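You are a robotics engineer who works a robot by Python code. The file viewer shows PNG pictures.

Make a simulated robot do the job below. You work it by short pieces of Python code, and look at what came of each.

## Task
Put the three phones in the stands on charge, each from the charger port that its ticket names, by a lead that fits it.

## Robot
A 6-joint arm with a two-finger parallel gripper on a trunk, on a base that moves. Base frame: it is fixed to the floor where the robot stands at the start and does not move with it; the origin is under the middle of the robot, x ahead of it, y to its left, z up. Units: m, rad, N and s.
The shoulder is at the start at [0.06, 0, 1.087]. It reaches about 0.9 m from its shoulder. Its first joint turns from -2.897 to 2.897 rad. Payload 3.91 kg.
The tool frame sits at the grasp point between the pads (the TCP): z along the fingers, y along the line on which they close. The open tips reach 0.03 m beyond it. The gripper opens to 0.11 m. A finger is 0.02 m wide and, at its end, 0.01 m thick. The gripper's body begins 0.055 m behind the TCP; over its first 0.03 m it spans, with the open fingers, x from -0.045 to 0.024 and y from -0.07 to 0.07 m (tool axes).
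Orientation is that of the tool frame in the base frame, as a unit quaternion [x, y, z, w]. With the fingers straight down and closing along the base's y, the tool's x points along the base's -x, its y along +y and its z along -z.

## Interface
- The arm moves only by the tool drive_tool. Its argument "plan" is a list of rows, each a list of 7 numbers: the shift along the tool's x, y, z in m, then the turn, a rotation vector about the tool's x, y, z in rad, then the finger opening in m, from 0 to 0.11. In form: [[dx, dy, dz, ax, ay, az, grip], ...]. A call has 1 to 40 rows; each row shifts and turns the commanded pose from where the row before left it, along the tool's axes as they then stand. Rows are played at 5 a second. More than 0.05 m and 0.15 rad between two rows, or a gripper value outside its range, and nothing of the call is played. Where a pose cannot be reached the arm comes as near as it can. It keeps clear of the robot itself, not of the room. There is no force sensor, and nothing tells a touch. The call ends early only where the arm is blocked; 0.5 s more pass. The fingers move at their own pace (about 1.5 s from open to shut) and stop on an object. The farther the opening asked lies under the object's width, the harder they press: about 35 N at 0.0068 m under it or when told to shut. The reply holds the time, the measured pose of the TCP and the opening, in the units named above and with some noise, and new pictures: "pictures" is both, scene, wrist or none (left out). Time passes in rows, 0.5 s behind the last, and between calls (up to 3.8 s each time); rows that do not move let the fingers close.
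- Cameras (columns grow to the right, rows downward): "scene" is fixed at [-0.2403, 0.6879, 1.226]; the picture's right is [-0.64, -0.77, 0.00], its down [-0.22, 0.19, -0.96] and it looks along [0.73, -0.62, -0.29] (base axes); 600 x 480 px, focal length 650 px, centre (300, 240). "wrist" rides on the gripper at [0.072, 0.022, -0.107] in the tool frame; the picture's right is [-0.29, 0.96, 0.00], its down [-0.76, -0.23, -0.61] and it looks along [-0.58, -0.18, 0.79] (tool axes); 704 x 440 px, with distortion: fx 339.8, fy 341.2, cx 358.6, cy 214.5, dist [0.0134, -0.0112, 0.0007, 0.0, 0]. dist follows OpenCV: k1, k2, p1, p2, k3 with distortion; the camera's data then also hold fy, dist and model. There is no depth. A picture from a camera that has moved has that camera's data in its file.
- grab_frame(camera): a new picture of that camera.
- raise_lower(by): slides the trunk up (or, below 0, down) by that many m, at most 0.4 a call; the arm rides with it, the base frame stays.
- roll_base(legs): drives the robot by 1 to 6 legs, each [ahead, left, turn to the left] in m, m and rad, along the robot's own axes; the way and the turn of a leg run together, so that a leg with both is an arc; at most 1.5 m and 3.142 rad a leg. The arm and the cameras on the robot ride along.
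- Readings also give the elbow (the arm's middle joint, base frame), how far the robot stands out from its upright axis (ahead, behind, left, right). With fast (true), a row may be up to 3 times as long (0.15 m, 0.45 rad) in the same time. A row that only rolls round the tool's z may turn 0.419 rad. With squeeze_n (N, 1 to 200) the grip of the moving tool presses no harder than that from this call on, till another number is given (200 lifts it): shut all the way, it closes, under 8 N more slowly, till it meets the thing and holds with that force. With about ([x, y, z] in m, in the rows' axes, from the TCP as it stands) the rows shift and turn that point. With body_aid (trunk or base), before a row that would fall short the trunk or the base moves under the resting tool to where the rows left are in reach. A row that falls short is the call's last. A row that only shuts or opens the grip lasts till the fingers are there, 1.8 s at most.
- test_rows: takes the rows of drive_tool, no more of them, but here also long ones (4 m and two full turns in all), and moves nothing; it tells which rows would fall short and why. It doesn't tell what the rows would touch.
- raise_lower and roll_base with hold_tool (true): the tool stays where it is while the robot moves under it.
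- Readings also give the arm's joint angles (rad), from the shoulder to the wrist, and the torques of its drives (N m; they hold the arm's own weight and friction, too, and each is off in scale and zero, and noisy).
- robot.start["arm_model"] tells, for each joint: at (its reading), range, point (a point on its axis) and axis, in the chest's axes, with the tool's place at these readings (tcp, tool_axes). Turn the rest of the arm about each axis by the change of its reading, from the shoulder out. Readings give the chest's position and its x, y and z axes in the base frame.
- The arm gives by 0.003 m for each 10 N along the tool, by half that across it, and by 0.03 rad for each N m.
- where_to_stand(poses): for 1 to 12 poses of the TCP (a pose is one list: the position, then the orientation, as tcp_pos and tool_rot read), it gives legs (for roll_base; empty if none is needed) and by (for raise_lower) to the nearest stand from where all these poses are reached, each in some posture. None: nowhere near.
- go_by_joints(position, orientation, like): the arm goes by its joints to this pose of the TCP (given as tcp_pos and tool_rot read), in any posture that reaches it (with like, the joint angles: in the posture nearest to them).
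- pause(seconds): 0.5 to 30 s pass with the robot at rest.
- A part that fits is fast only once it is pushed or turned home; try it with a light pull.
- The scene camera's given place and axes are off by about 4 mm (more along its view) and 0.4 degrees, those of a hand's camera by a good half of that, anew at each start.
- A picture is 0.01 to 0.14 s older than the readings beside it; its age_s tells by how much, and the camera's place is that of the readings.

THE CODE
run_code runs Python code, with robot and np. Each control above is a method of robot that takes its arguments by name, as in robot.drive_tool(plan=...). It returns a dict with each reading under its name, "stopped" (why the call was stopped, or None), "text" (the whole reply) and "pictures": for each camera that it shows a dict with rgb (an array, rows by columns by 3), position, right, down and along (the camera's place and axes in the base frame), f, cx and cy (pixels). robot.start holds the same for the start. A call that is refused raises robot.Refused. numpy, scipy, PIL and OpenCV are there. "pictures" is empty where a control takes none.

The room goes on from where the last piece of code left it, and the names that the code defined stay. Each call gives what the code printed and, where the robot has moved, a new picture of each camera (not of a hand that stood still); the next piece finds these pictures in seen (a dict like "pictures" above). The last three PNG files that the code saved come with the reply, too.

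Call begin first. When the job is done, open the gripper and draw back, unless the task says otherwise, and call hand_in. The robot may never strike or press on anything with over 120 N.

Request:
begin()

```text
The code runs in /workdir/runs/start0.
time_s: 0.0
tcp_pos: [0.4208, -0.188, 1.1456]
tool_rot: [0.0, 1.0, -0.001, 0.0]
finger_gap: 0.1102
joint angles: [0.482, 0.309, 0.0, 1.449, 0.0, 1.384, -0.482]
joint torques: [-0.27, -12.11, 1.96, -7.86, 0.01, 0.19, 0.06]
elbow: [0.1312, -0.0356, 1.4431]
trunk travel left (down, up): [-0.527, 0.063]
robot x, y, heading: [-0.0017, -0.0001, -0.002]
stands out: [0.473, 0.296, 0.296, 0.296]
chest position: [0.0004, 0.0013, 1.0865]
chest axes: [[1.0, 0.0, -0.0004], [0.0, 1.0, -0.0001], [0.0004, 0.0001, 1.0]]
at 0 s; pictures: scene, wrist
```

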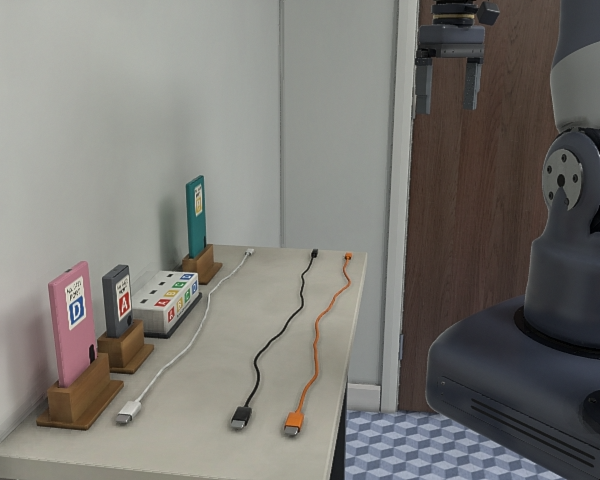

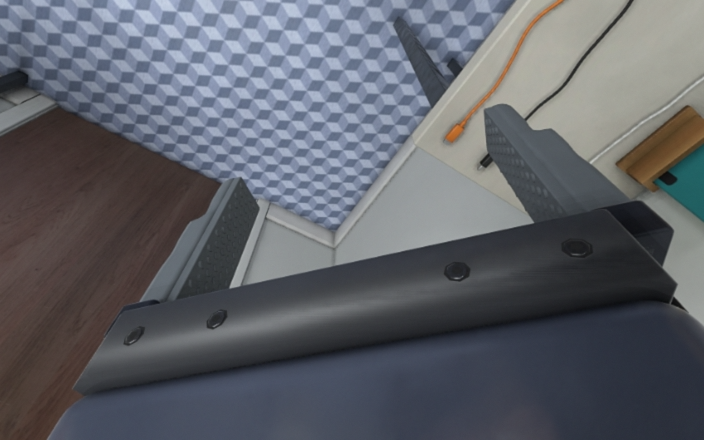

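```python
import numpy as np, cv2
from PIL import Image
s=robot.start
for k,v in s.items():
    if k!='pictures': print(k, v)
for c,p in s['pictures'].items():
    print(c,{k:(v if k!='rgb' else v.shape) for k,v in p.items()})
im=s['pictures']['scene']['rgb']
Image.fromarray(im[150:480,0:400]).resize((1600,1320),Image.LANCZOS).save('a.png')
```

```text
stopped None
text time_s: 0.0
tcp_pos: [0.4208, -0.188, 1.1456]
tool_rot: [0.0, 1.0, -0.001, 0.0]
finger_gap: 0.1102
joint angles: [0.482, 0.309, 0.0, 1.449, 0.0, 1.384, -0.482]
joint torques: [-0.27, -12.11, 1.96, -7.86, 0.01, 0.19, 0.06]
elbow: [0.1312, -0.0356, 1.4431]
trunk travel left (down, up): [-0.527, 0.063]
robot x, y, heading: [-0.0017, -0.0001, -0.002]
stands out: [0.473, 0.296, 0.296, 0.296]
chest position: [0.0004, 0.0013, 1.0865]
chest axes: [[1.0, 0.0, -0.0004], [0.0, 1.0, -0.0001], [0.0004, 0.0001, 1.0]]
time_s 0.0
tcp_pos [0.4208, -0.188, 1.1456]
tool_rot [0.0, 1.0, -0.001, 0.0]
finger_gap 0.1102
joint angles [0.482, 0.309, 0.0, 1.449, 0.0, 1.384, -0.482]
joint torques [-0.27, -12.11, 1.96, -7.86, 0.01, 0.19, 0.06]
elbow [0.1312, -0.0356, 1.4431]
trunk travel left (down, up) [-0.527, 0.063]
robot x, y, heading [-0.0017, -0.0001, -0.002]
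stands out [0.473, 0.296, 0.296, 0.296]
chest position [0.0004, 0.0013, 1.0865]
chest axes [[1.0, 0.0, -0.0004], [0.0, 1.0, -0.0001], [0.0004, 0.0001, 1.0]]
arm_model {'at': [0.48119, 0.30857, 0.0, 1.44915, 0.0, 1.38387, -0.48136], 'range': [[-2.86234, 2.86234], [-1.46608, 2.05949], [0.0, 0.0], [0.03491, 2.6529], [-2.86234, 2.86234], [-2.00713, 2.00713], [-3.00197, 3.00197]], 'point': [[0.0596, -0.0001, -0.1654], [0.0595, -0.0001, 0.0002], [0.0889, -0.0154, 0.1042], [0.132, -0.038, 0.3561], [0.2208, -0.0844, 0.3067], [0.4198, -0.1882, 0.2644], [0.4198, -0.1882, 0.1944]], 'axis': [[0.0004, 0.0001, -1.0], [0.4628, 0.8865, 0.0003], [0.0, 0.0, 0.0], [0.4628, 0.8865, 0.0003], [0.8711, -0.4547, -0.1854], [0.4628, 0.8865, 0.0003], [0.0005, 0.0, -1.0]], 'slides': [False, False, False, False, False, False, False], 'tcp': [0.4199, -0.1882, 0.0594], 'tool_axes': [[-1.0, -0.0002, -0.0005], [-0.0002, 1.0, 0.0], [0.0005, 0.0, -1.0]]}
scene {'position': array([-0.2403,  0.6879,  1.226 ]), 'right': array([-0.6434, -0.7656,  0.    ]), 'down': array([-0.2227,  0.1871, -0.9568]), 'along': array([ 0.7325, -0.6156, -0.2909]), 'f': 650.4, 'cx': 300.0, 'cy': 240.0, 'age_s': 0.073, 'rgb': (480, 600, 3)}
wrist {'position': array([ 0.3487, -0.1668,  1.2538]), 'right': array([2.884e-01, 9.575e-01, 4.000e-04]), 'down': array([ 0.7607, -0.2293,  0.6072]), 'along': array([ 0.5815, -0.1749, -0.7945]), 'f': 339.8, 'cx': 358.6, 'cy': 214.5, 'fy': 341.2, 'dist': array([ 0.0134, -0.0112,  0.0007,  0.    ,  0.    ]), 'model': 'radial', 'age_s': 0.028, 'rgb': (440, 704, 3)}
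at 0 s; pictures: a.png
```

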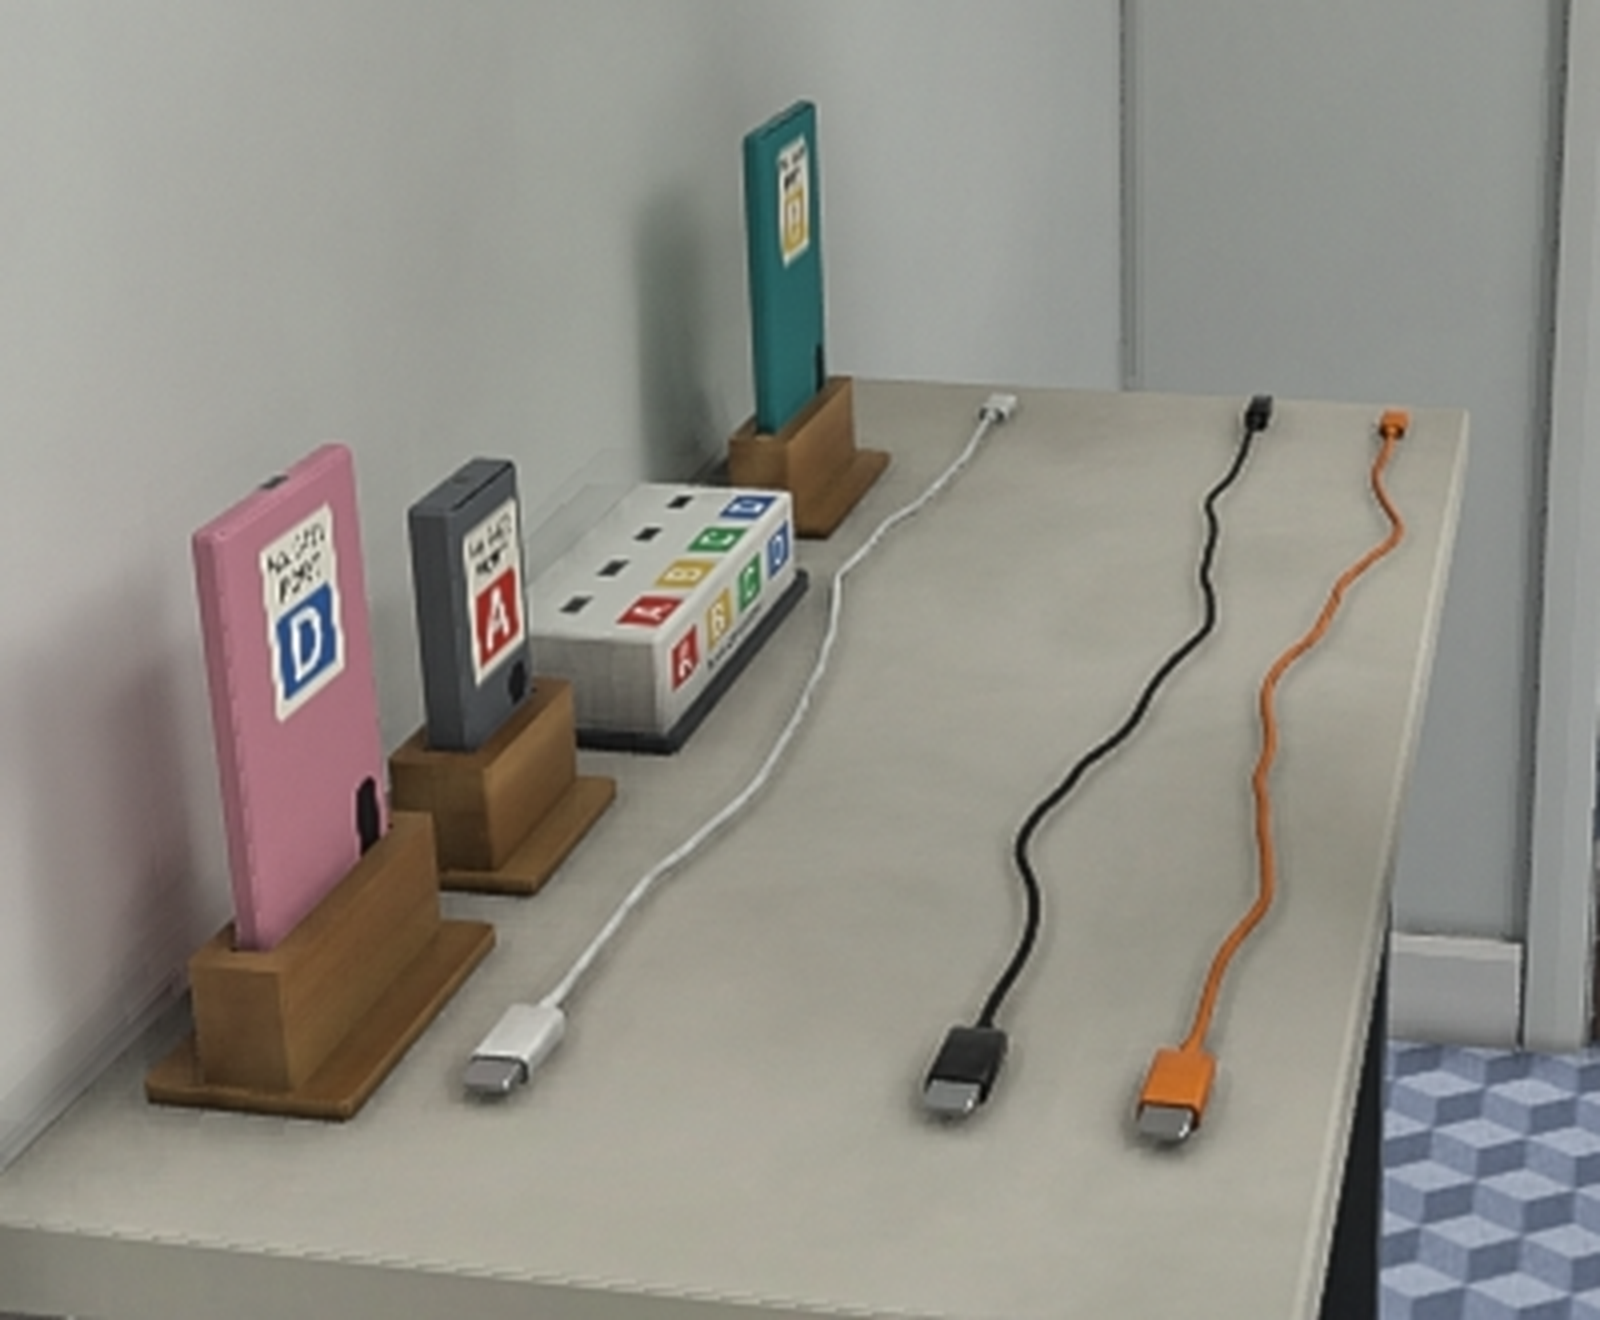

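```python
from scipy.spatial.transform import Rotation as Rot
np.set_printoptions(precision=4,suppress=True,linewidth=150)
def ray(p,u,v):
    fx=p['f'];fy=p.get('fy',fx)
    if 'dist' in p and p['dist'] is not None:
        K=np.array([[fx,0,p['cx']],[0,fy,p['cy']],[0,0,1]])
        x,y=cv2.undistortPoints(np.array([[[u,v]]],float),K,np.array(p['dist'],float))[0,0]
    else: x,y=(u-p['cx'])/fx,(v-p['cy'])/fy
    d=x*np.array(p['right'])+y*np.array(p['down'])+np.array(p['along'])
    return np.array(p['position'],float),d/np.linalg.norm(d)
def proj(p,X):
    X=np.atleast_2d(X)-p['position']
    c=np.stack([X@p['right'],X@p['down'],X@p['along']],1)
    x=c[:,0]/c[:,2];y=c[:,1]/c[:,2]
    fx=p['f'];fy=p.get('fy',fx)
    if 'dist' in p:
        k1,k2,p1,p2,k3=p['dist'];r2=x*x+y*y
        f=1+k1*r2+k2*r2**2+k3*r2**3
        x,y=x*f+2*p1*x*y+p2*(r2+2*x*x),y*f+p1*(r2+2*y*y)+2*p2*x*y
    return np.stack([fx*x+p['cx'],fy*y+p['cy']],1).squeeze()
def onz(p,u,v,z):
    o,d=ray(p,u,v);return o+d*(z-o[2])/d[2]
def tri(obs):
    A=np.zeros((3,3));b=np.zeros(3)
    for p,u,v in obs:
        o,d=ray(p,u,v);M=np.eye(3)-np.outer(d,d);A+=M;b+=M@o
    X=np.linalg.solve(A,b)
    return X,[np.round(proj(p,X)-[u,v],1) for p,u,v in obs]
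S0=s['pictures']['scene'];W0=s['pictures']['wrist']
print(tri([(S0,348,256),(W0,455,132)]))
print(tri([(S0,315,253),(W0,486,161)]))
print(tri([(S0,367,253),(W0,413,140)]))
```

```text
(array([ 0.5564, -0.0998,  0.8541]), [array([2. , 1.2]), array([2.4, 2.4])])
(array([ 0.609 , -0.0658,  0.8537]), [array([1.6, 1.2]), array([2., 2.])])
(array([ 0.5561, -0.1511,  0.8485]), [array([2.9, 1.4]), array([3.3, 3.2])])
at 0 s; pictures: none, as the robot has not moved
```

```python
def sp(x,y): return x/4,150+y/4
for n,(x,y) in dict(wplug=(505,1060),bplug=(960,1075),oplug=(1170,1095),wfar=(997,410),bfar=(1260,415),ofar=(1395,425),tblFR=(1468,410),tblNR=(1310,1315),tblNL=(0,1222),tblFL=(850,378),pinkb1=(148,1100),pinkb2=(352,1118),pinkb3=(494,940),gray2=(530,893),gray3=(615,795),ch1=(672,753),ch2=(806,590),teal2=(826,538),teal3=(890,465),wall=(0,1170),wall2=(190,990)).items():
    print(n,onz(S0,*sp(x,y),0.85))
```

```text
wplug [0.3387 0.4405 0.85  ]
bplug [0.2557 0.3528 0.85  ]
oplug [0.2133 0.3168 0.85  ]
wfar [0.706  0.0165 0.85  ]
bfar [ 0.6213 -0.0726  0.85  ]
ofar [ 0.5703 -0.1103  0.85  ]
tblFR [ 0.5644 -0.152   0.85  ]
tblNR [0.1248 0.3487 0.85  ]
tblNL [0.3507 0.5639 0.85  ]
tblFL [0.7929 0.0417 0.85  ]
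pinkb1 [0.3803 0.5191 0.85  ]
pinkb2 [0.3388 0.4823 0.85  ]
pinkb3 [0.3991 0.4149 0.85  ]
gray2 [0.4181 0.3944 0.85  ]
gray3 [0.4601 0.3442 0.85  ]
ch1 [0.4759 0.3149 0.85  ]
ch2 [0.5711 0.2041 0.85  ]
teal2 [0.6141 0.168  0.85  ]
teal3 [0.6728 0.0982 0.85  ]
wall [0.3727 0.5575 0.85  ]
wall2 [0.4276 0.4914 0.85  ]
at 0 s; pictures: none, as the robot has not moved
```

```python
TH=np.radians(41.3)
Wv=np.array([np.cos(TH),np.sin(TH),0]);Uv=np.array([-np.sin(TH),np.cos(TH),0]);Zv=np.array([0,0,1.])
TF=np.stack([Wv,Uv,Zv],1)   # table axes (w,u,z) -> base
def B(w,u,z): return TF@np.array([w,u,z])
def T(X): return TF.T@np.asarray(X)
last=dict(s)
CMD=[np.array(s['tcp_pos']),Rot.from_quat(s['tool_rot']).as_matrix()]
GRIP=[0.11]
LOG=[]
def meas(r=None):
    r=r or last
    return np.array(r['tcp_pos']),Rot.from_quat(r['tool_rot']).as_matrix()
def Rtool(tilt=0,yaw=0):
    # yaw 0: camera on robot side, fingers tilted toward the wall by tilt (deg)
    R0=np.stack([-Wv,Uv,-Zv],1)
    return Rot.from_euler('z',yaw,degrees=True).as_matrix()@Rot.from_rotvec(-Uv*np.radians(tilt)).as_matrix()@R0
def rows_to(p0,R0,p1,R1,g,step=0.04,rstep=0.13):
    rv=Rot.from_matrix(R0.T@R1).as_rotvec()
    n=int(max(1,np.ceil(np.linalg.norm(p1-p0)/step),np.ceil(np.linalg.norm(rv)/rstep)))
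    rows=[];R=R0.copy()
    for i in range(n):
        d=R.T@((p1-p0)/n)
        rows.append([*map(float,d),*map(float,rv/n),float(g)])
        R=R@Rot.from_rotvec(rv/n).as_matrix()
    return rows
def state(r=None):
    r=r or last
    p,R=meas(r)
    print('t',r['time_s'],'tcp(wuz)',T(p),'gap',r['finger_gap'],'stopped',r.get('stopped'),'q',r['joint angles'],'err',T(p-CMD[0])*1000,Rot.from_matrix(CMD[1].T@R).as_rotvec())
def test(way,g=None):
    g=GRIP[0] if g is None else g
    p0,R0=CMD;rows=[]
    for p1,R1 in way:
        rows+=rows_to(p0,R0,p1,R1,g,0.15,0.4);p0,R0=p1,R1
    return robot.test_rows(plan=rows)['text']
def go(way,g=None,step=0.04,rstep=0.13,pictures='both',quiet=False,**kw):
    global last
    if isinstance(way,tuple): way=[way]
    g=GRIP[0] if g is None else g
    GRIP[0]=g
    p0,R0=CMD;rows=[]
    for p1,R1 in way:
        if R1 is None: R1=R0
        rows+=rows_to(p0,R0,p1,R1,g,step,rstep);p0,R0=p1,R1
    for i in range(0,len(rows),40):
        k=dict(kw)
        if i+40>=len(rows) and pictures: k['pictures']=pictures
        r=robot.drive_tool(plan=rows[i:i+40],**k);last=r
        if r['stopped']: break
    if r['stopped']:
        print('STOPPED',r['text']);CMD[:]=meas(r)
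    else: CMD[:]=[p0,R0]
    if not quiet: state(r)
    return r
print(T(CMD[0]))
way=[(B(0.38,-0.15,1.17),Rtool(20))]
print(Rtool(20).T@TF)
print(test(way))
```

```text
[ 0.1921 -0.419   1.1456]
[[-0.9397 -0.     -0.342 ]
 [ 0.      1.     -0.    ]
 [ 0.342  -0.     -0.9397]]
every row is in reach
at 0 s; pictures: scene, wrist
```

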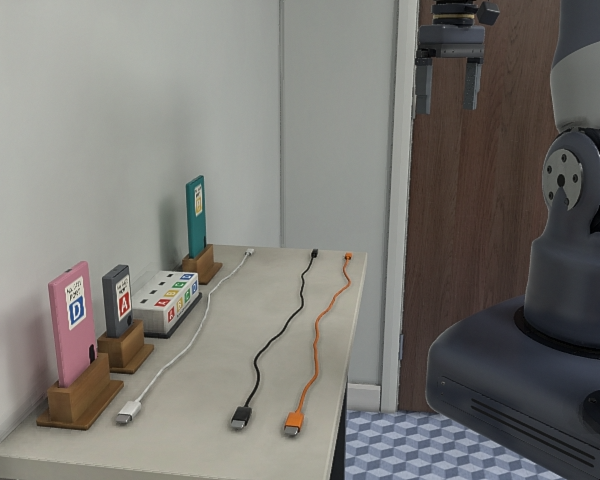

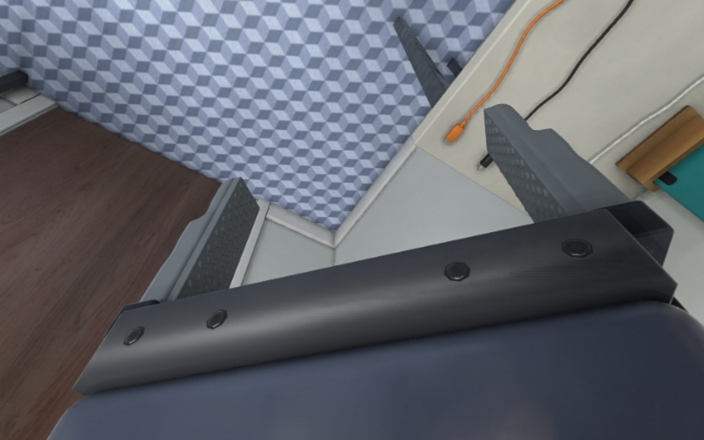

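```python
PICS={}
def keep(name,r=None):
    r=r or last
    PICS[name]=dict(r['pictures']);PICS[name]['pose']=meas(r);PICS[name]['cmd']=(CMD[0].copy(),CMD[1].copy())
    return PICS[name]
r=go(way);keep('ov1')
Image.fromarray(r['pictures']['wrist']['rgb'][::-1,::-1]).resize((1408,880),Image.LANCZOS).save('a.png')
```

```text
t 2.3 tcp(wuz) [ 0.379  -0.1491  1.1718] gap 0.1102 stopped None q [-0.326, -0.028, 0.0, 1.768, 0.148, 1.084, -0.445] err [-1.0445  0.9029  1.8   ] [-0.0002  0.001  -0.0017]
at 2 s; pictures: scene, wrist, a.png
```

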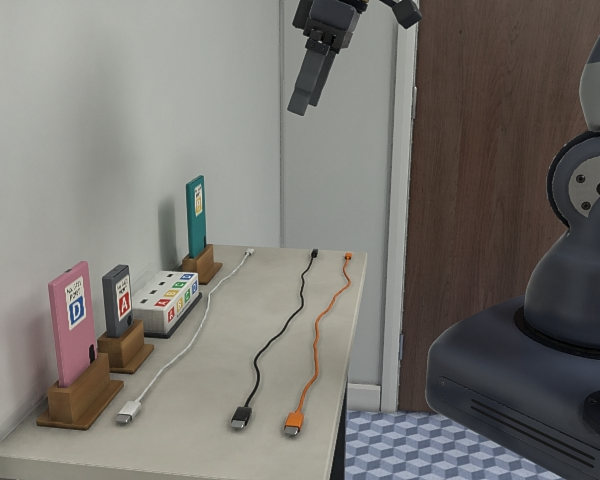

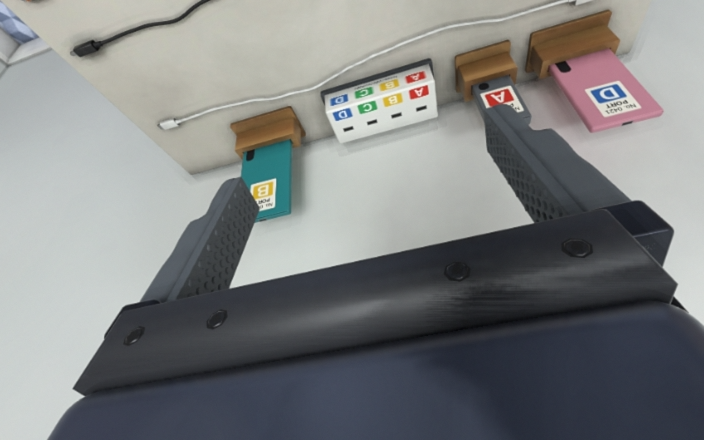

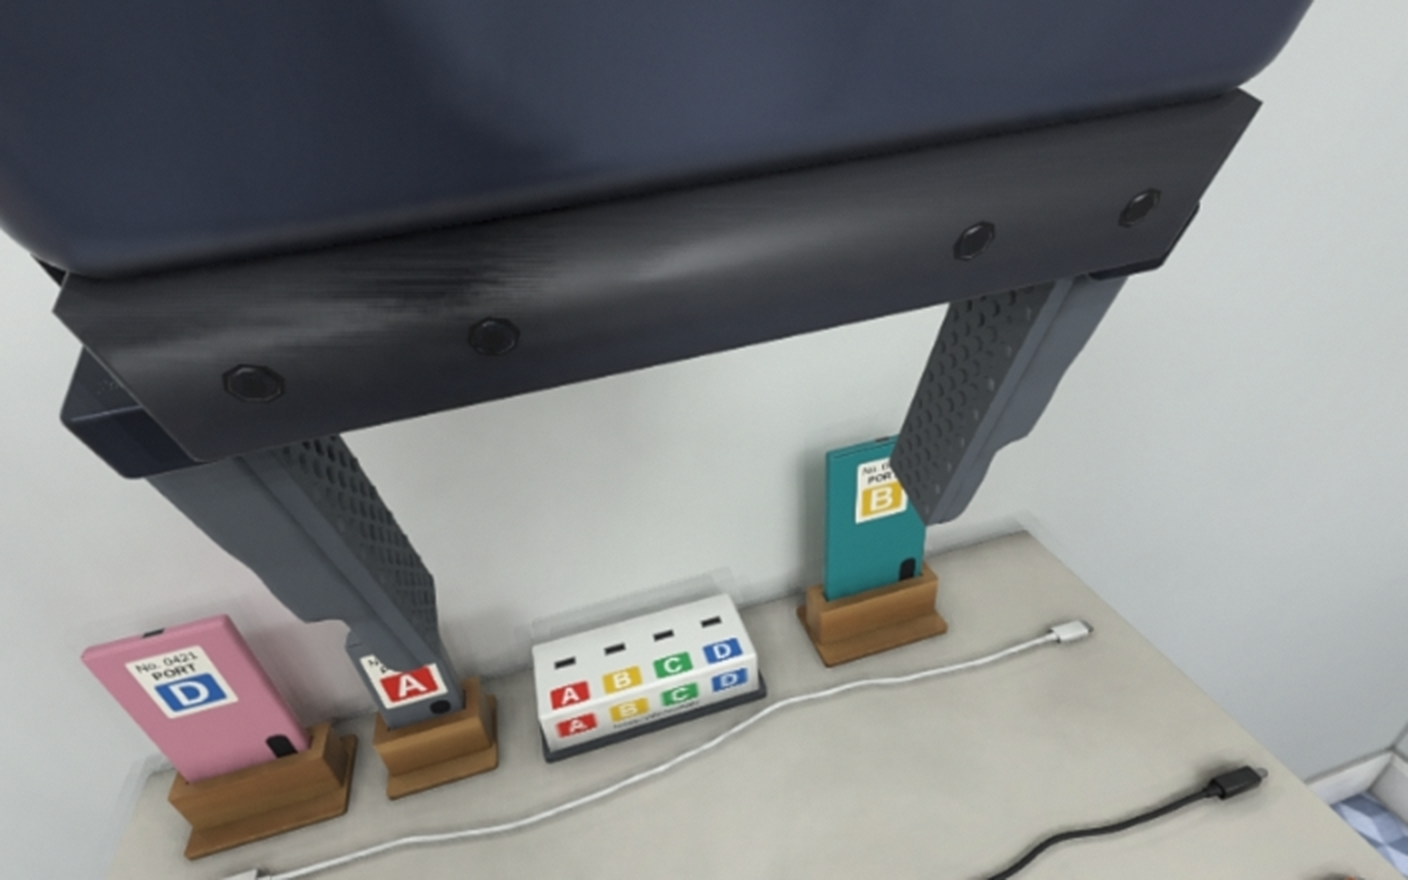

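```python
def crop(p,X,half=60,scale=8,flip=None):
    uv=proj(p,X) if len(X)==3 else np.array(X)
    u,v=int(round(uv[0])),int(round(uv[1]))
    hx,hy=(half,half) if np.isscalar(half) else half
    im=Image.fromarray(p['rgb']).crop((u-hx,v-hy,u+hx,v+hy)).resize((2*hx*scale,2*hy*scale),Image.BICUBIC)
    a=np.array(im).copy()
    # ticks in source pixel coords
    st=10 if max(hx,hy)>25 else 5
    for x in range(u-hx,u+hx):
        if x%st==0:
            xx=int((x-(u-hx)+0.5)*scale);cv2.line(a,(xx,0),(xx,8),(255,0,0),1);cv2.putText(a,str(x),(xx-12,20),cv2.FONT_HERSHEY_SIMPLEX,0.38,(255,0,0),1)
    for y in range(v-hy,v+hy):
        if y%st==0:
            yy=int((y-(v-hy)+0.5)*scale);cv2.line(a,(0,yy),(8,yy),(255,0,0),1);cv2.putText(a,str(y),(10,yy+4),cv2.FONT_HERSHEY_SIMPLEX,0.38,(255,0,0),1)
    return a
def save(name,*ims):
    H=max(i.shape[0] for i in ims)
    Image.fromarray(np.concatenate([np.pad(i,((0,H-i.shape[0]),(0,4),(0,0))) for i in ims],1)).save(name)
way=[(B(0.40,0.08,1.05),Rtool(0)),(B(0.405,0.085,0.90),Rtool(0))]
print(test(way))
r=go(way);P=keep('nearBO')
save('a.png',crop(P['wrist'],B(0.395,0.09,0.855),(120,100),6))
```

```text
every row is in reach
t 5.5 tcp(wuz) [0.4074 0.086  0.9016] gap 0.1102 stopped None q [-1.052, 0.663, 0.0, 1.824, 0.0, 0.651, 0.332] err [2.4007 1.0082 1.6   ] [ 0.      0.     -0.0005]
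at 5 s; pictures: scene, wrist, a.png
```

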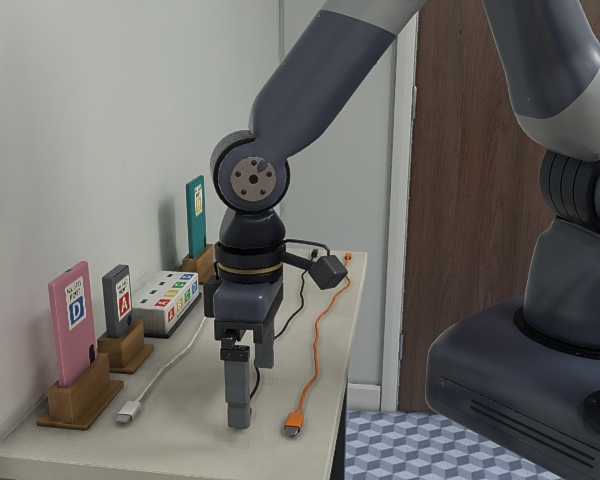

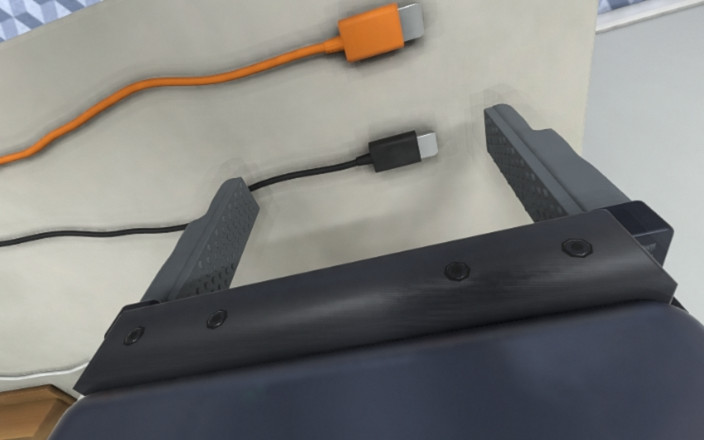

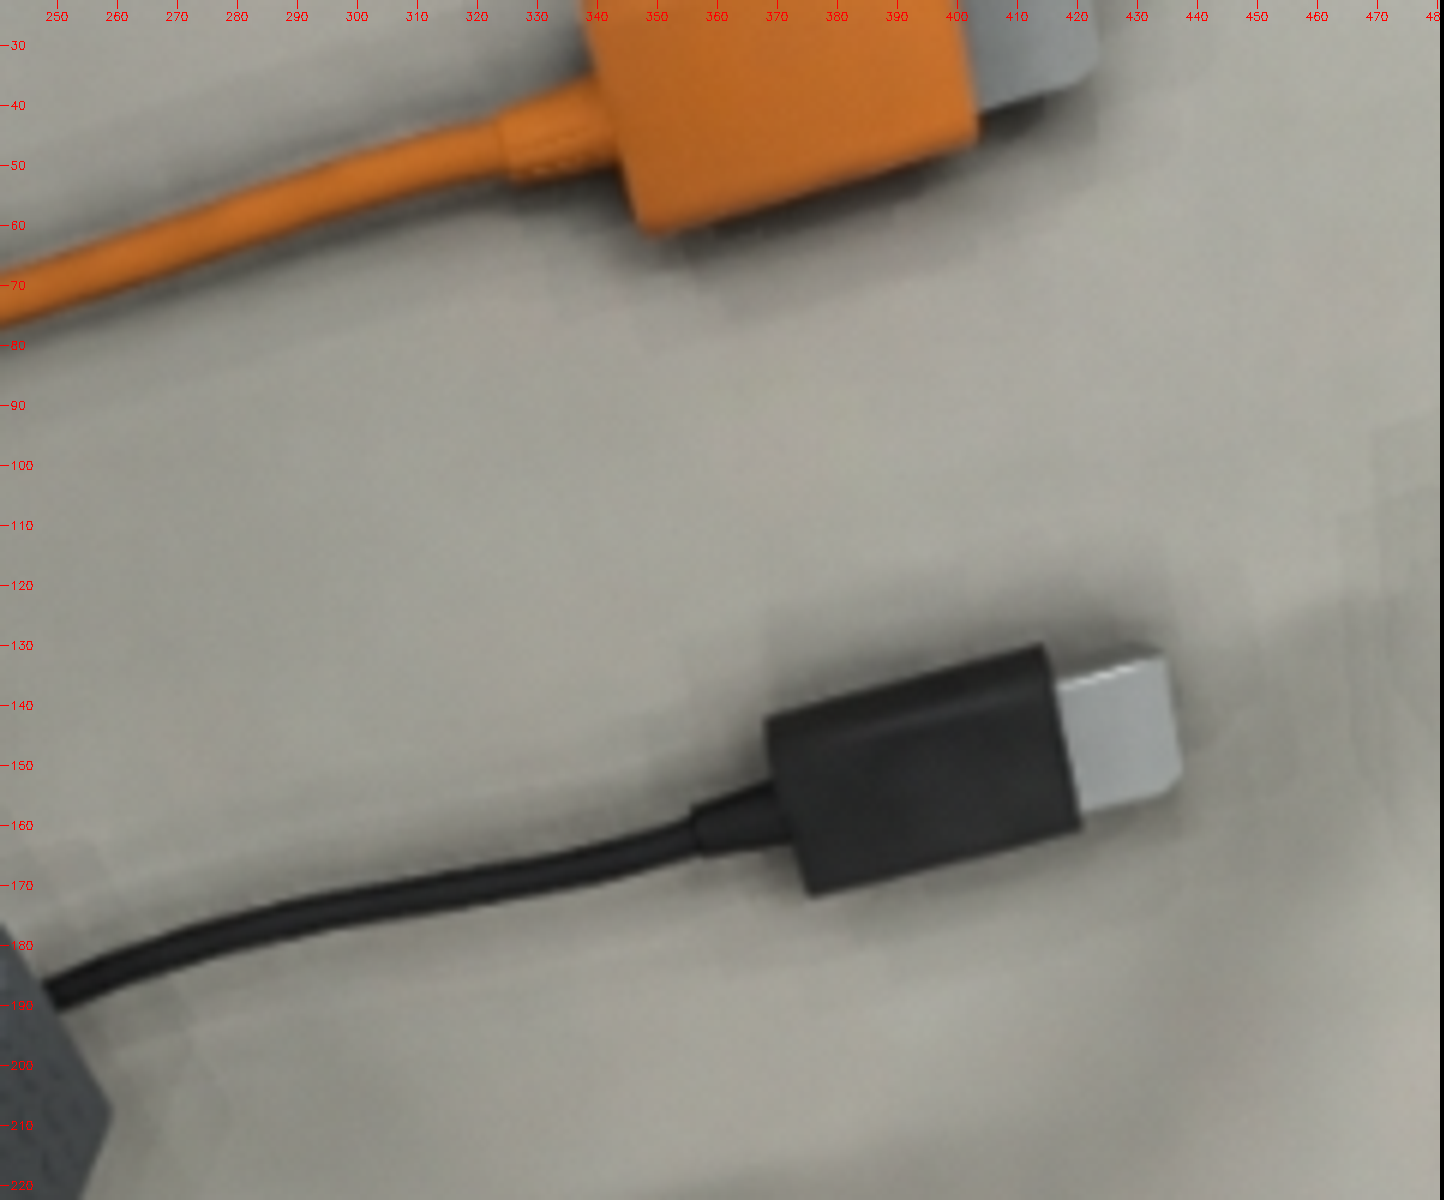

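```python
for i in range(5):
    r=robot.pause(seconds=0.5); last=r; state(r); print('   ',r['robot x, y, heading'],r['chest position'])
r=robot.grab_frame(camera='wrist'); print(r['text'], r.keys()); print(T(r['pictures']['wrist']['position']))
def ortho(p,c,half=(0.03,0.03),res=0.0001,ax=None,grid=0.005,gain=1):
    # c in (w,u,z); picture right = -u, up = +w (as seen from the robot)
    ex,ey=(np.array([0,-1.,0]),np.array([-1.,0,0])) if ax is None else ax
    nx,ny=int(half[0]/res),int(half[1]/res)
    gx,gy=np.meshgrid(np.arange(-nx,nx)*res,np.arange(-ny,ny)*res)
    X=(np.array(c)+gx[...,None]*ex+gy[...,None]*ey).reshape(-1,3)@TF.T
    uv=proj(p,X).reshape(2*ny,2*nx,2).astype(np.float32)
    a=cv2.remap(p['rgb'],uv[...,0],uv[...,1],cv2.INTER_CUBIC)
    if gain!=1: a=(255*(a/255.)**(1/gain)).astype(np.uint8)
    if grid:
        for k in range(-int(half[0]/grid),int(half[0]/grid)+1):
            x=int(round(nx+k*grid/res));cv2.line(a,(x,0),(x,10),(255,0,0),1);cv2.putText(a,'%g'%round(k*grid*1000,1),(x-8,22),cv2.FONT_HERSHEY_SIMPLEX,0.38,(255,0,0),1)
            for j in range(-int(half[1]/grid),int(half[1]/grid)+1):
                y=int(round(ny+j*grid/res));cv2.circle(a,(x,y),1,(255,0,0),-1)
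        for j in range(-int(half[1]/grid),int(half[1]/grid)+1):
            y=int(round(ny+j*grid/res));cv2.putText(a,'%g'%round(j*grid*1000,1),(2,y+4),cv2.FONT_HERSHEY_SIMPLEX,0.38,(255,0,0),1)
    return a
p=r['pictures']['wrist']
save('a.png',ortho(p,(0.395,0.085,0.855),(0.035,0.05)))
```

```text
t 6.0 tcp(wuz) [0.4075 0.0861 0.9017] gap 0.1102 stopped None q [-1.052, 0.663, 0.0, 1.824, 0.0, 0.651, 0.332] err [2.4667 1.0833 1.7   ] [ 0.      0.     -0.0005]
    [-0.0017, -0.0001, -0.002] [0.0001, 0.002, 1.0871]
t 6.5 tcp(wuz) [0.4074 0.086  0.9017] gap 0.1102 stopped None q [-1.052, 0.663, 0.0, 1.824, 0.0, 0.651, 0.332] err [2.4007 1.0082 1.7   ] [ 0.      0.     -0.0005]
    [-0.0017, -0.0001, -0.002] [0.0001, 0.002, 1.0871]
t 7.0 tcp(wuz) [0.4074 0.086  0.9017] gap 0.1102 stopped None q [-1.052, 0.663, 0.0, 1.824, 0.0, 0.651, 0.332] err [2.4007 1.0082 1.7   ] [ 0.      0.     -0.0005]
    [-0.0017, -0.0001, -0.002] [0.0001, 0.002, 1.0871]
t 7.5 tcp(wuz) [0.4074 0.086  0.9017] gap 0.1102 stopped None q [-1.052, 0.663, 0.0, 1.824, 0.0, 0.651, 0.332] err [2.4007 1.0082 1.7   ] [ 0.      0.     -0.0005]
    [-0.0017, -0.0001, -0.002] [0.0001, 0.002, 1.0871]
t 8.0 tcp(wuz) [0.4075 0.0861 0.9017] gap 0.1102 stopped None q [-1.052, 0.663, 0.0, 1.824, 0.0, 0.651, 0.332] err [2.4667 1.0833 1.7   ] [ 0.      0.     -0.0005]
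    [-0.0017, -0.0001, -0.002] [0.0001, 0.002, 1.0871]
taken dict_keys(['stopped', 'text', 'taken', 'pictures'])
[0.3333 0.1074 1.0099]
at 8 s; pictures: scene, wrist, a.png
```

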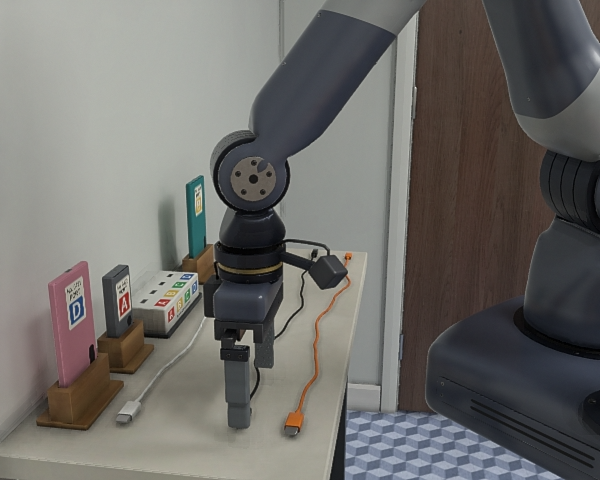

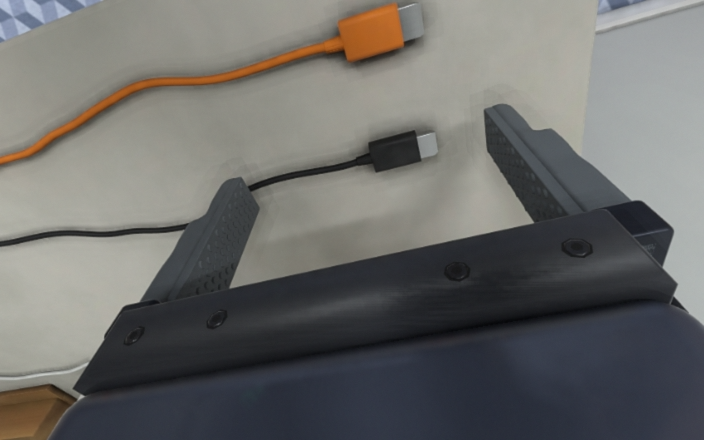

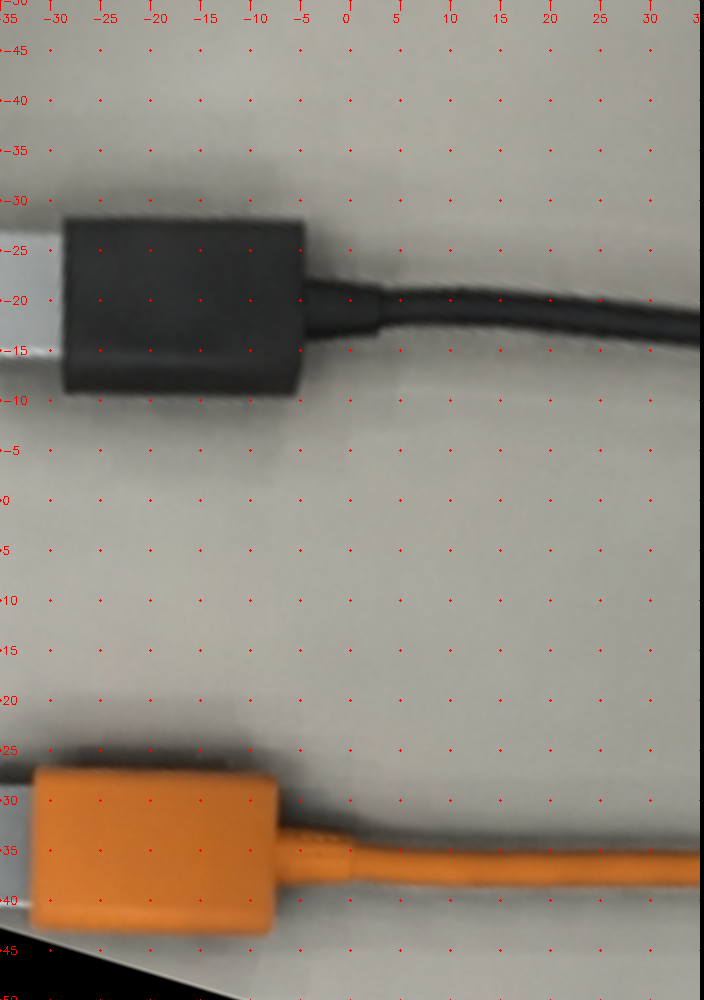

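```python
r=go([(B(0.39,0.10,0.93),Rtool(0))]);keep('nearBO2')
r=go([(B(0.49,0.10,0.92),Rtool(5))]);keep('nearW')
r=go([(B(0.42,0.0,0.95),Rtool(0)),(B(0.40,-0.46,0.95),Rtool(0)),(B(0.39,-0.46,0.91),Rtool(0))]);keep('farBO')
r=go([(B(0.51,-0.46,0.91),Rtool(0))]);keep('farW')
save('a.png',ortho(PICS['nearBO2']['wrist'],(0.385,0.105,0.855),(0.03,0.05)),ortho(PICS['nearW']['wrist'],(0.535,0.115,0.855),(0.03,0.05)))
save('b.png',ortho(PICS['farBO']['wrist'],(0.38,-0.46,0.855),(0.03,0.05)),ortho(PICS['farW']['wrist'],(0.535,-0.46,0.855),(0.03,0.05)))
```

```text
t 8.7 tcp(wuz) [0.3899 0.1003 0.9306] gap 0.1102 stopped None q [-1.108, 0.572, 0.0, 1.85, -0.002, 0.716, 0.389] err [-0.1059  0.3232  0.6   ] [ 0.0007 -0.0019 -0.0005]
t 9.8 tcp(wuz) [0.4876 0.1    0.9214] gap 0.1102 stopped None q [-1.035, 0.733, 0.0, 1.59, -0.033, 0.74, 0.339] err [-2.4407 -0.0218  1.4   ] [-0.0012  0.0055  0.0008]
t 14.5 tcp(wuz) [ 0.3884 -0.4591  0.9119] gap 0.1102 stopped None q [0.168, 0.942, 0.0, 1.208, 0.005, 0.993, -0.894] err [-1.5582  0.9441  1.9   ] [-0.0037 -0.0014 -0.003 ]
t 15.6 tcp(wuz) [ 0.5115 -0.4558  0.9129] gap 0.1102 stopped None q [0.01, 1.143, 0.0, 0.787, 0.003, 1.213, -0.735] err [1.457  4.1517 2.9   ] [-0.0044  0.0005 -0.003 ]
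at 16 s; pictures: scene, wrist, a.png, b.png
```

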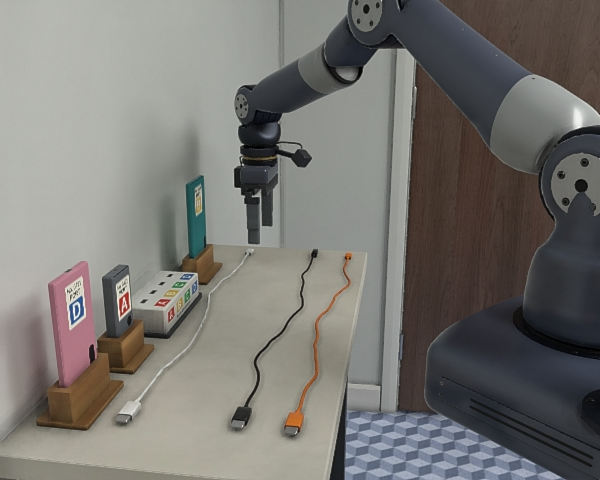

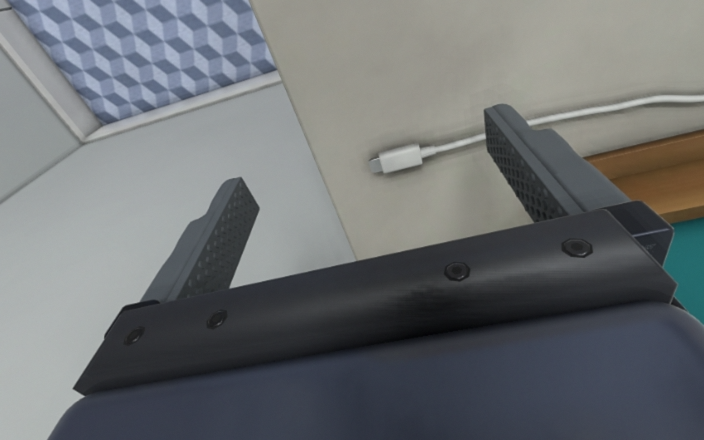

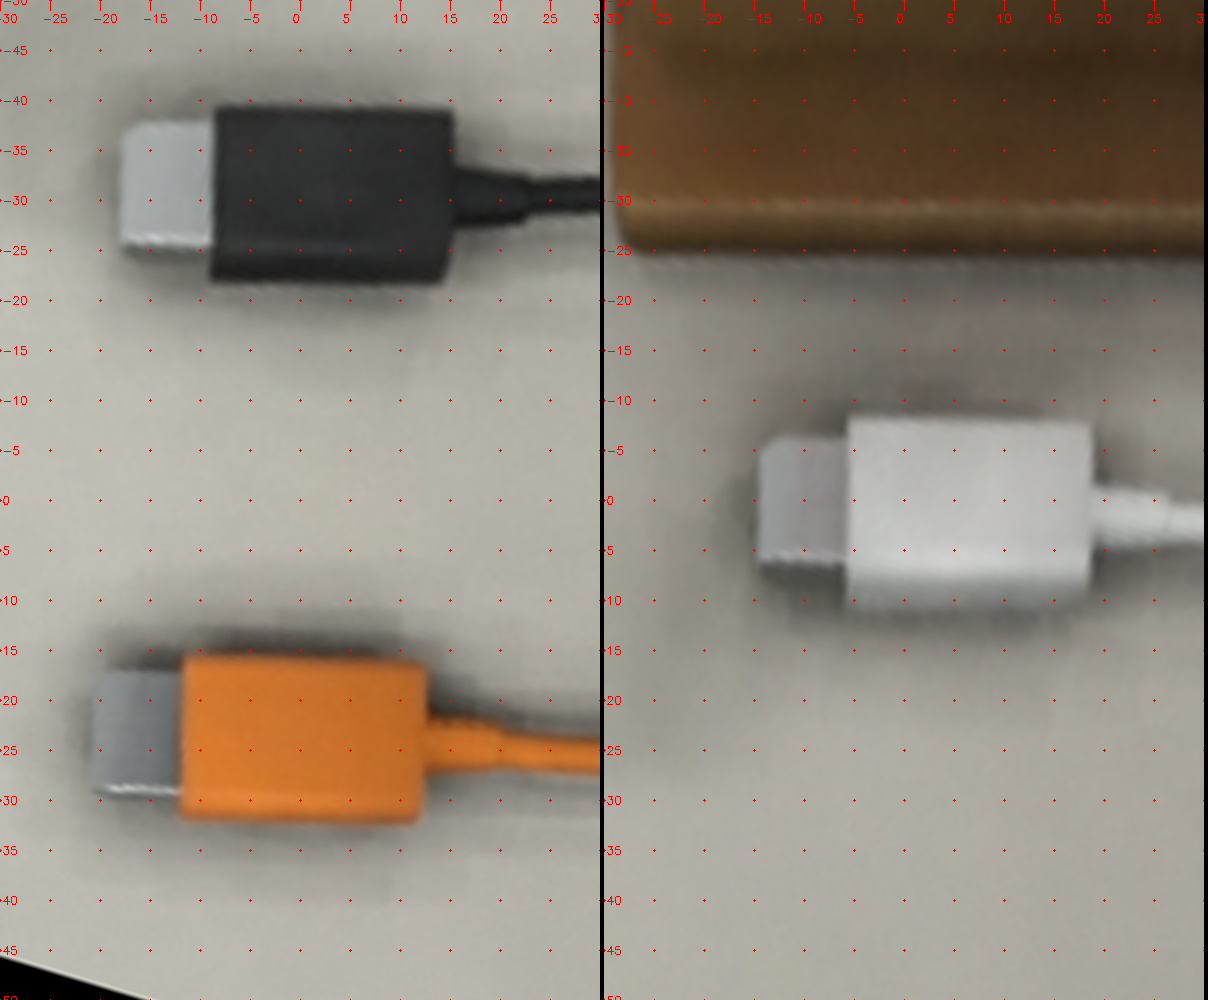

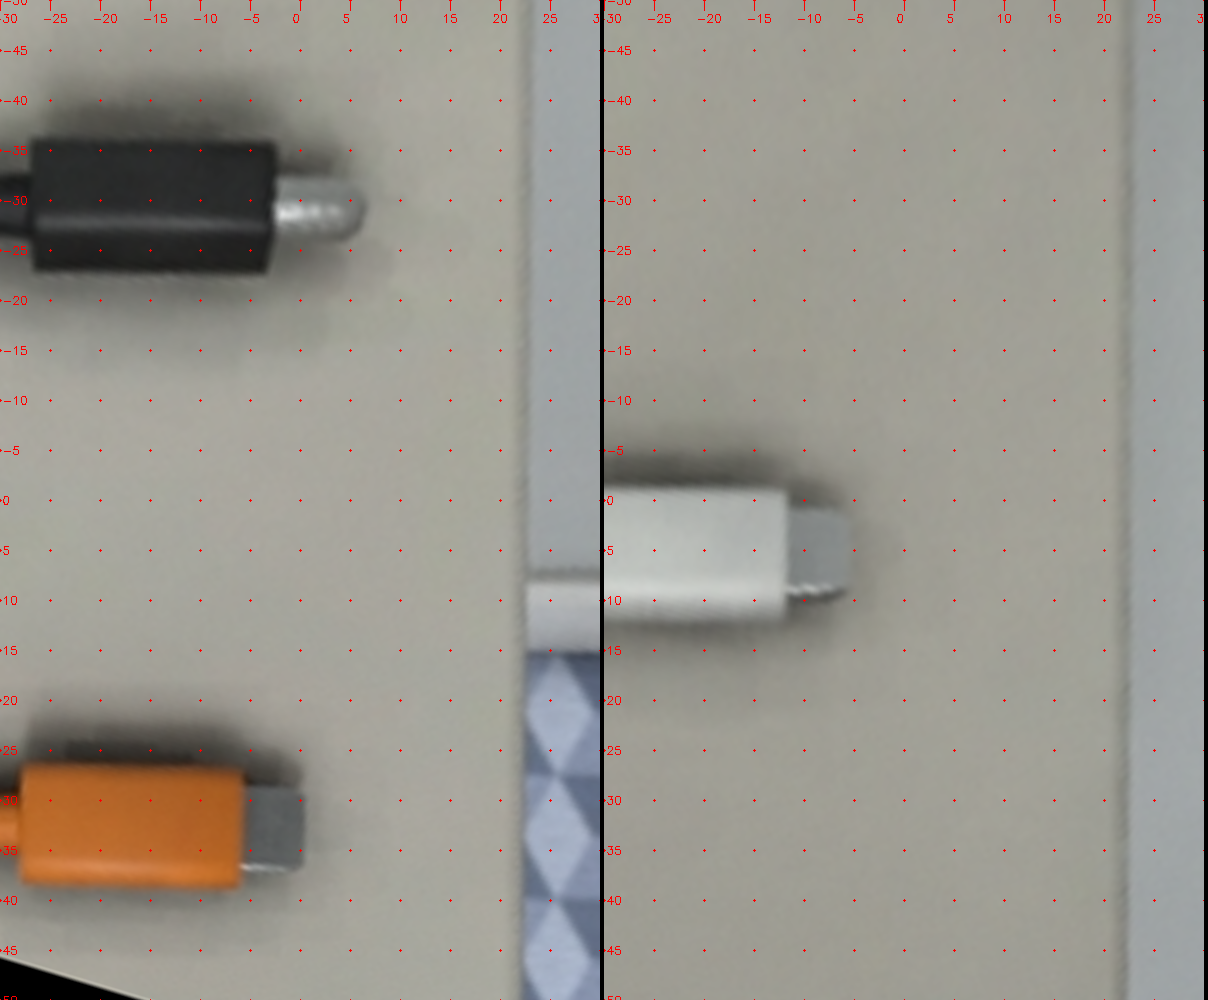

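```python
O=PICS['ov1']['wrist']
def fl(x,y): return 703.5-x/2+0.25, 439.5-y/2+0.25
for n,a,b in [('pinksock',(272,482),(153,632)),('tealsock',(783,113),(882,440)),('A',(575,604),(565,662)),('B',(612,567),(614,648)),('C',(647,534),(663,635)),('D',(680,501),(711,622)),('tblFL',(850,378),(1025,531)),('pinkb2',(352,1118),(187,858)),('teal2',(826,538),(829,667)),('teal3',(890,460),(946,628))]:
    X,e=tri([(S0,*sp(*a)),(O,*fl(*b))]);print(n,T(X),e)
print('backcorner',T(onz(O,*fl(1025,531),0.85)), T(onz(O,*fl(780,597),0.85)),T(onz(O,*fl(520,665),0.85)))
print(T(S0['position']))
```

```text
pinksock [0.5952 0.1013 1.0048] [array([1.5, 1.8]), array([0.5, 2.1])]
tealsock [ 0.5915 -0.3152  1.0146] [array([1.3, 1.6]), array([0.8, 2.5])]
A [ 0.6001 -0.0937  0.8925] [array([1.7, 1.4]), array([0.5, 2.2])]
B [ 0.5998 -0.1272  0.8927] [array([1.6, 1.4]), array([0.5, 2.2])]
C [ 0.5997 -0.1614  0.892 ] [array([1.7, 1.4]), array([0.6, 2.2])]
D [ 0.5992 -0.1959  0.8921] [array([1.7, 1.5]), array([0.7, 2.4])]
tblFL [ 0.6199 -0.4716  0.859 ] [array([-1.5, -1.3]), array([-0.9, -2.2])]
pinkb2 [0.5674 0.1462 0.8543] [array([1.3, 0.9]), array([0.1, 1.4])]
teal2 [ 0.5662 -0.2694  0.8517] [array([1.9, 1.3]), array([0.9, 2.6])]
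teal3 [ 0.5656 -0.3618  0.8539] [array([1.2, 0.9]), array([0.7, 1.7])]
backcorner [ 0.6331 -0.4818  0.85  ] [ 0.6375 -0.2627  0.85  ] [ 0.644  -0.0572  0.85  ]
[0.2735 0.6754 1.226 ]
at 16 s; pictures: none, as the robot has not moved
```

```python
def settle(t=0.5):
    global last
    last=robot.pause(seconds=t)
def snap(name,n=1,cams=('wrist',)):
    global last
    last=robot.pause(seconds=0.5)
    d={}
    for c in cams:
        ims=[]
        for i in range(n):
            p=dict(robot.grab_frame(camera=c)['pictures'][c]);ims.append(p['rgb'].astype(np.float32))
        p['rgb']=np.clip(np.mean(ims,0)+0.5,0,255).astype(np.uint8);d[c]=p
    d['pose']=meas();d['q']=last['joint angles'];d['gap']=last['finger_gap'];d['tq']=last['joint torques']
    PICS[name]=d;return d
way=[(B(0.47,-0.44,1.0),Rtool(0)),(B(0.48,-0.33,1.07),Rtool(10)),(B(0.565,-0.32,1.055),Rtool(10))]
print(test(way))
go(way,pictures=None);snap('teal1',2)
go([(B(0.56,-0.2,1.07),Rtool(10)),(B(0.565,0.09,1.07),Rtool(10)),(B(0.568,0.095,1.045),Rtool(10))],pictures=None);snap('pink1',2)
go([(B(0.55,0.09,1.06),Rtool(10)),(B(0.55,-0.015,1.06),Rtool(10)),(B(0.56,-0.015,1.0),Rtool(15))],pictures=None);snap('gray1',2)
save('a.png',crop(PICS['teal1']['wrist'],B(0.592,-0.315,1.012),(45,30),8),crop(PICS['pink1']['wrist'],B(0.595,0.101,1.003),(45,30),8))
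save('b.png',crop(PICS['gray1']['wrist'],B(0.595,-0.01,0.96),(80,60),6))
```

```text
every row is in reach
t 18.8 tcp(wuz) [ 0.5642 -0.3197  1.0578] gap 0.1102 stopped None q [-0.195, 0.785, 0.0, 1.014, 0.096, 1.19, -0.555] err [-0.8453  0.3481  2.8   ] [ 0.0017 -0.0004  0.0003]
t 22.8 tcp(wuz) [0.5653 0.0972 1.0479] gap 0.1102 stopped None q [-0.993, 0.653, 0.0, 1.271, -0.054, 1.047, 0.295] err [-2.7425  2.2083  2.9   ] [ 0.0017 -0.0004  0.0003]
t 25.1 tcp(wuz) [ 0.558  -0.015   0.9999] gap 0.1102 stopped None q [-0.773, 0.623, 0.0, 1.497, -0.019, 0.757, 0.063] err [-2.012  -0.0054 -0.1   ] [-0.0001  0.0004 -0.0005]
at 26 s; pictures: scene, wrist, a.png, b.png
```

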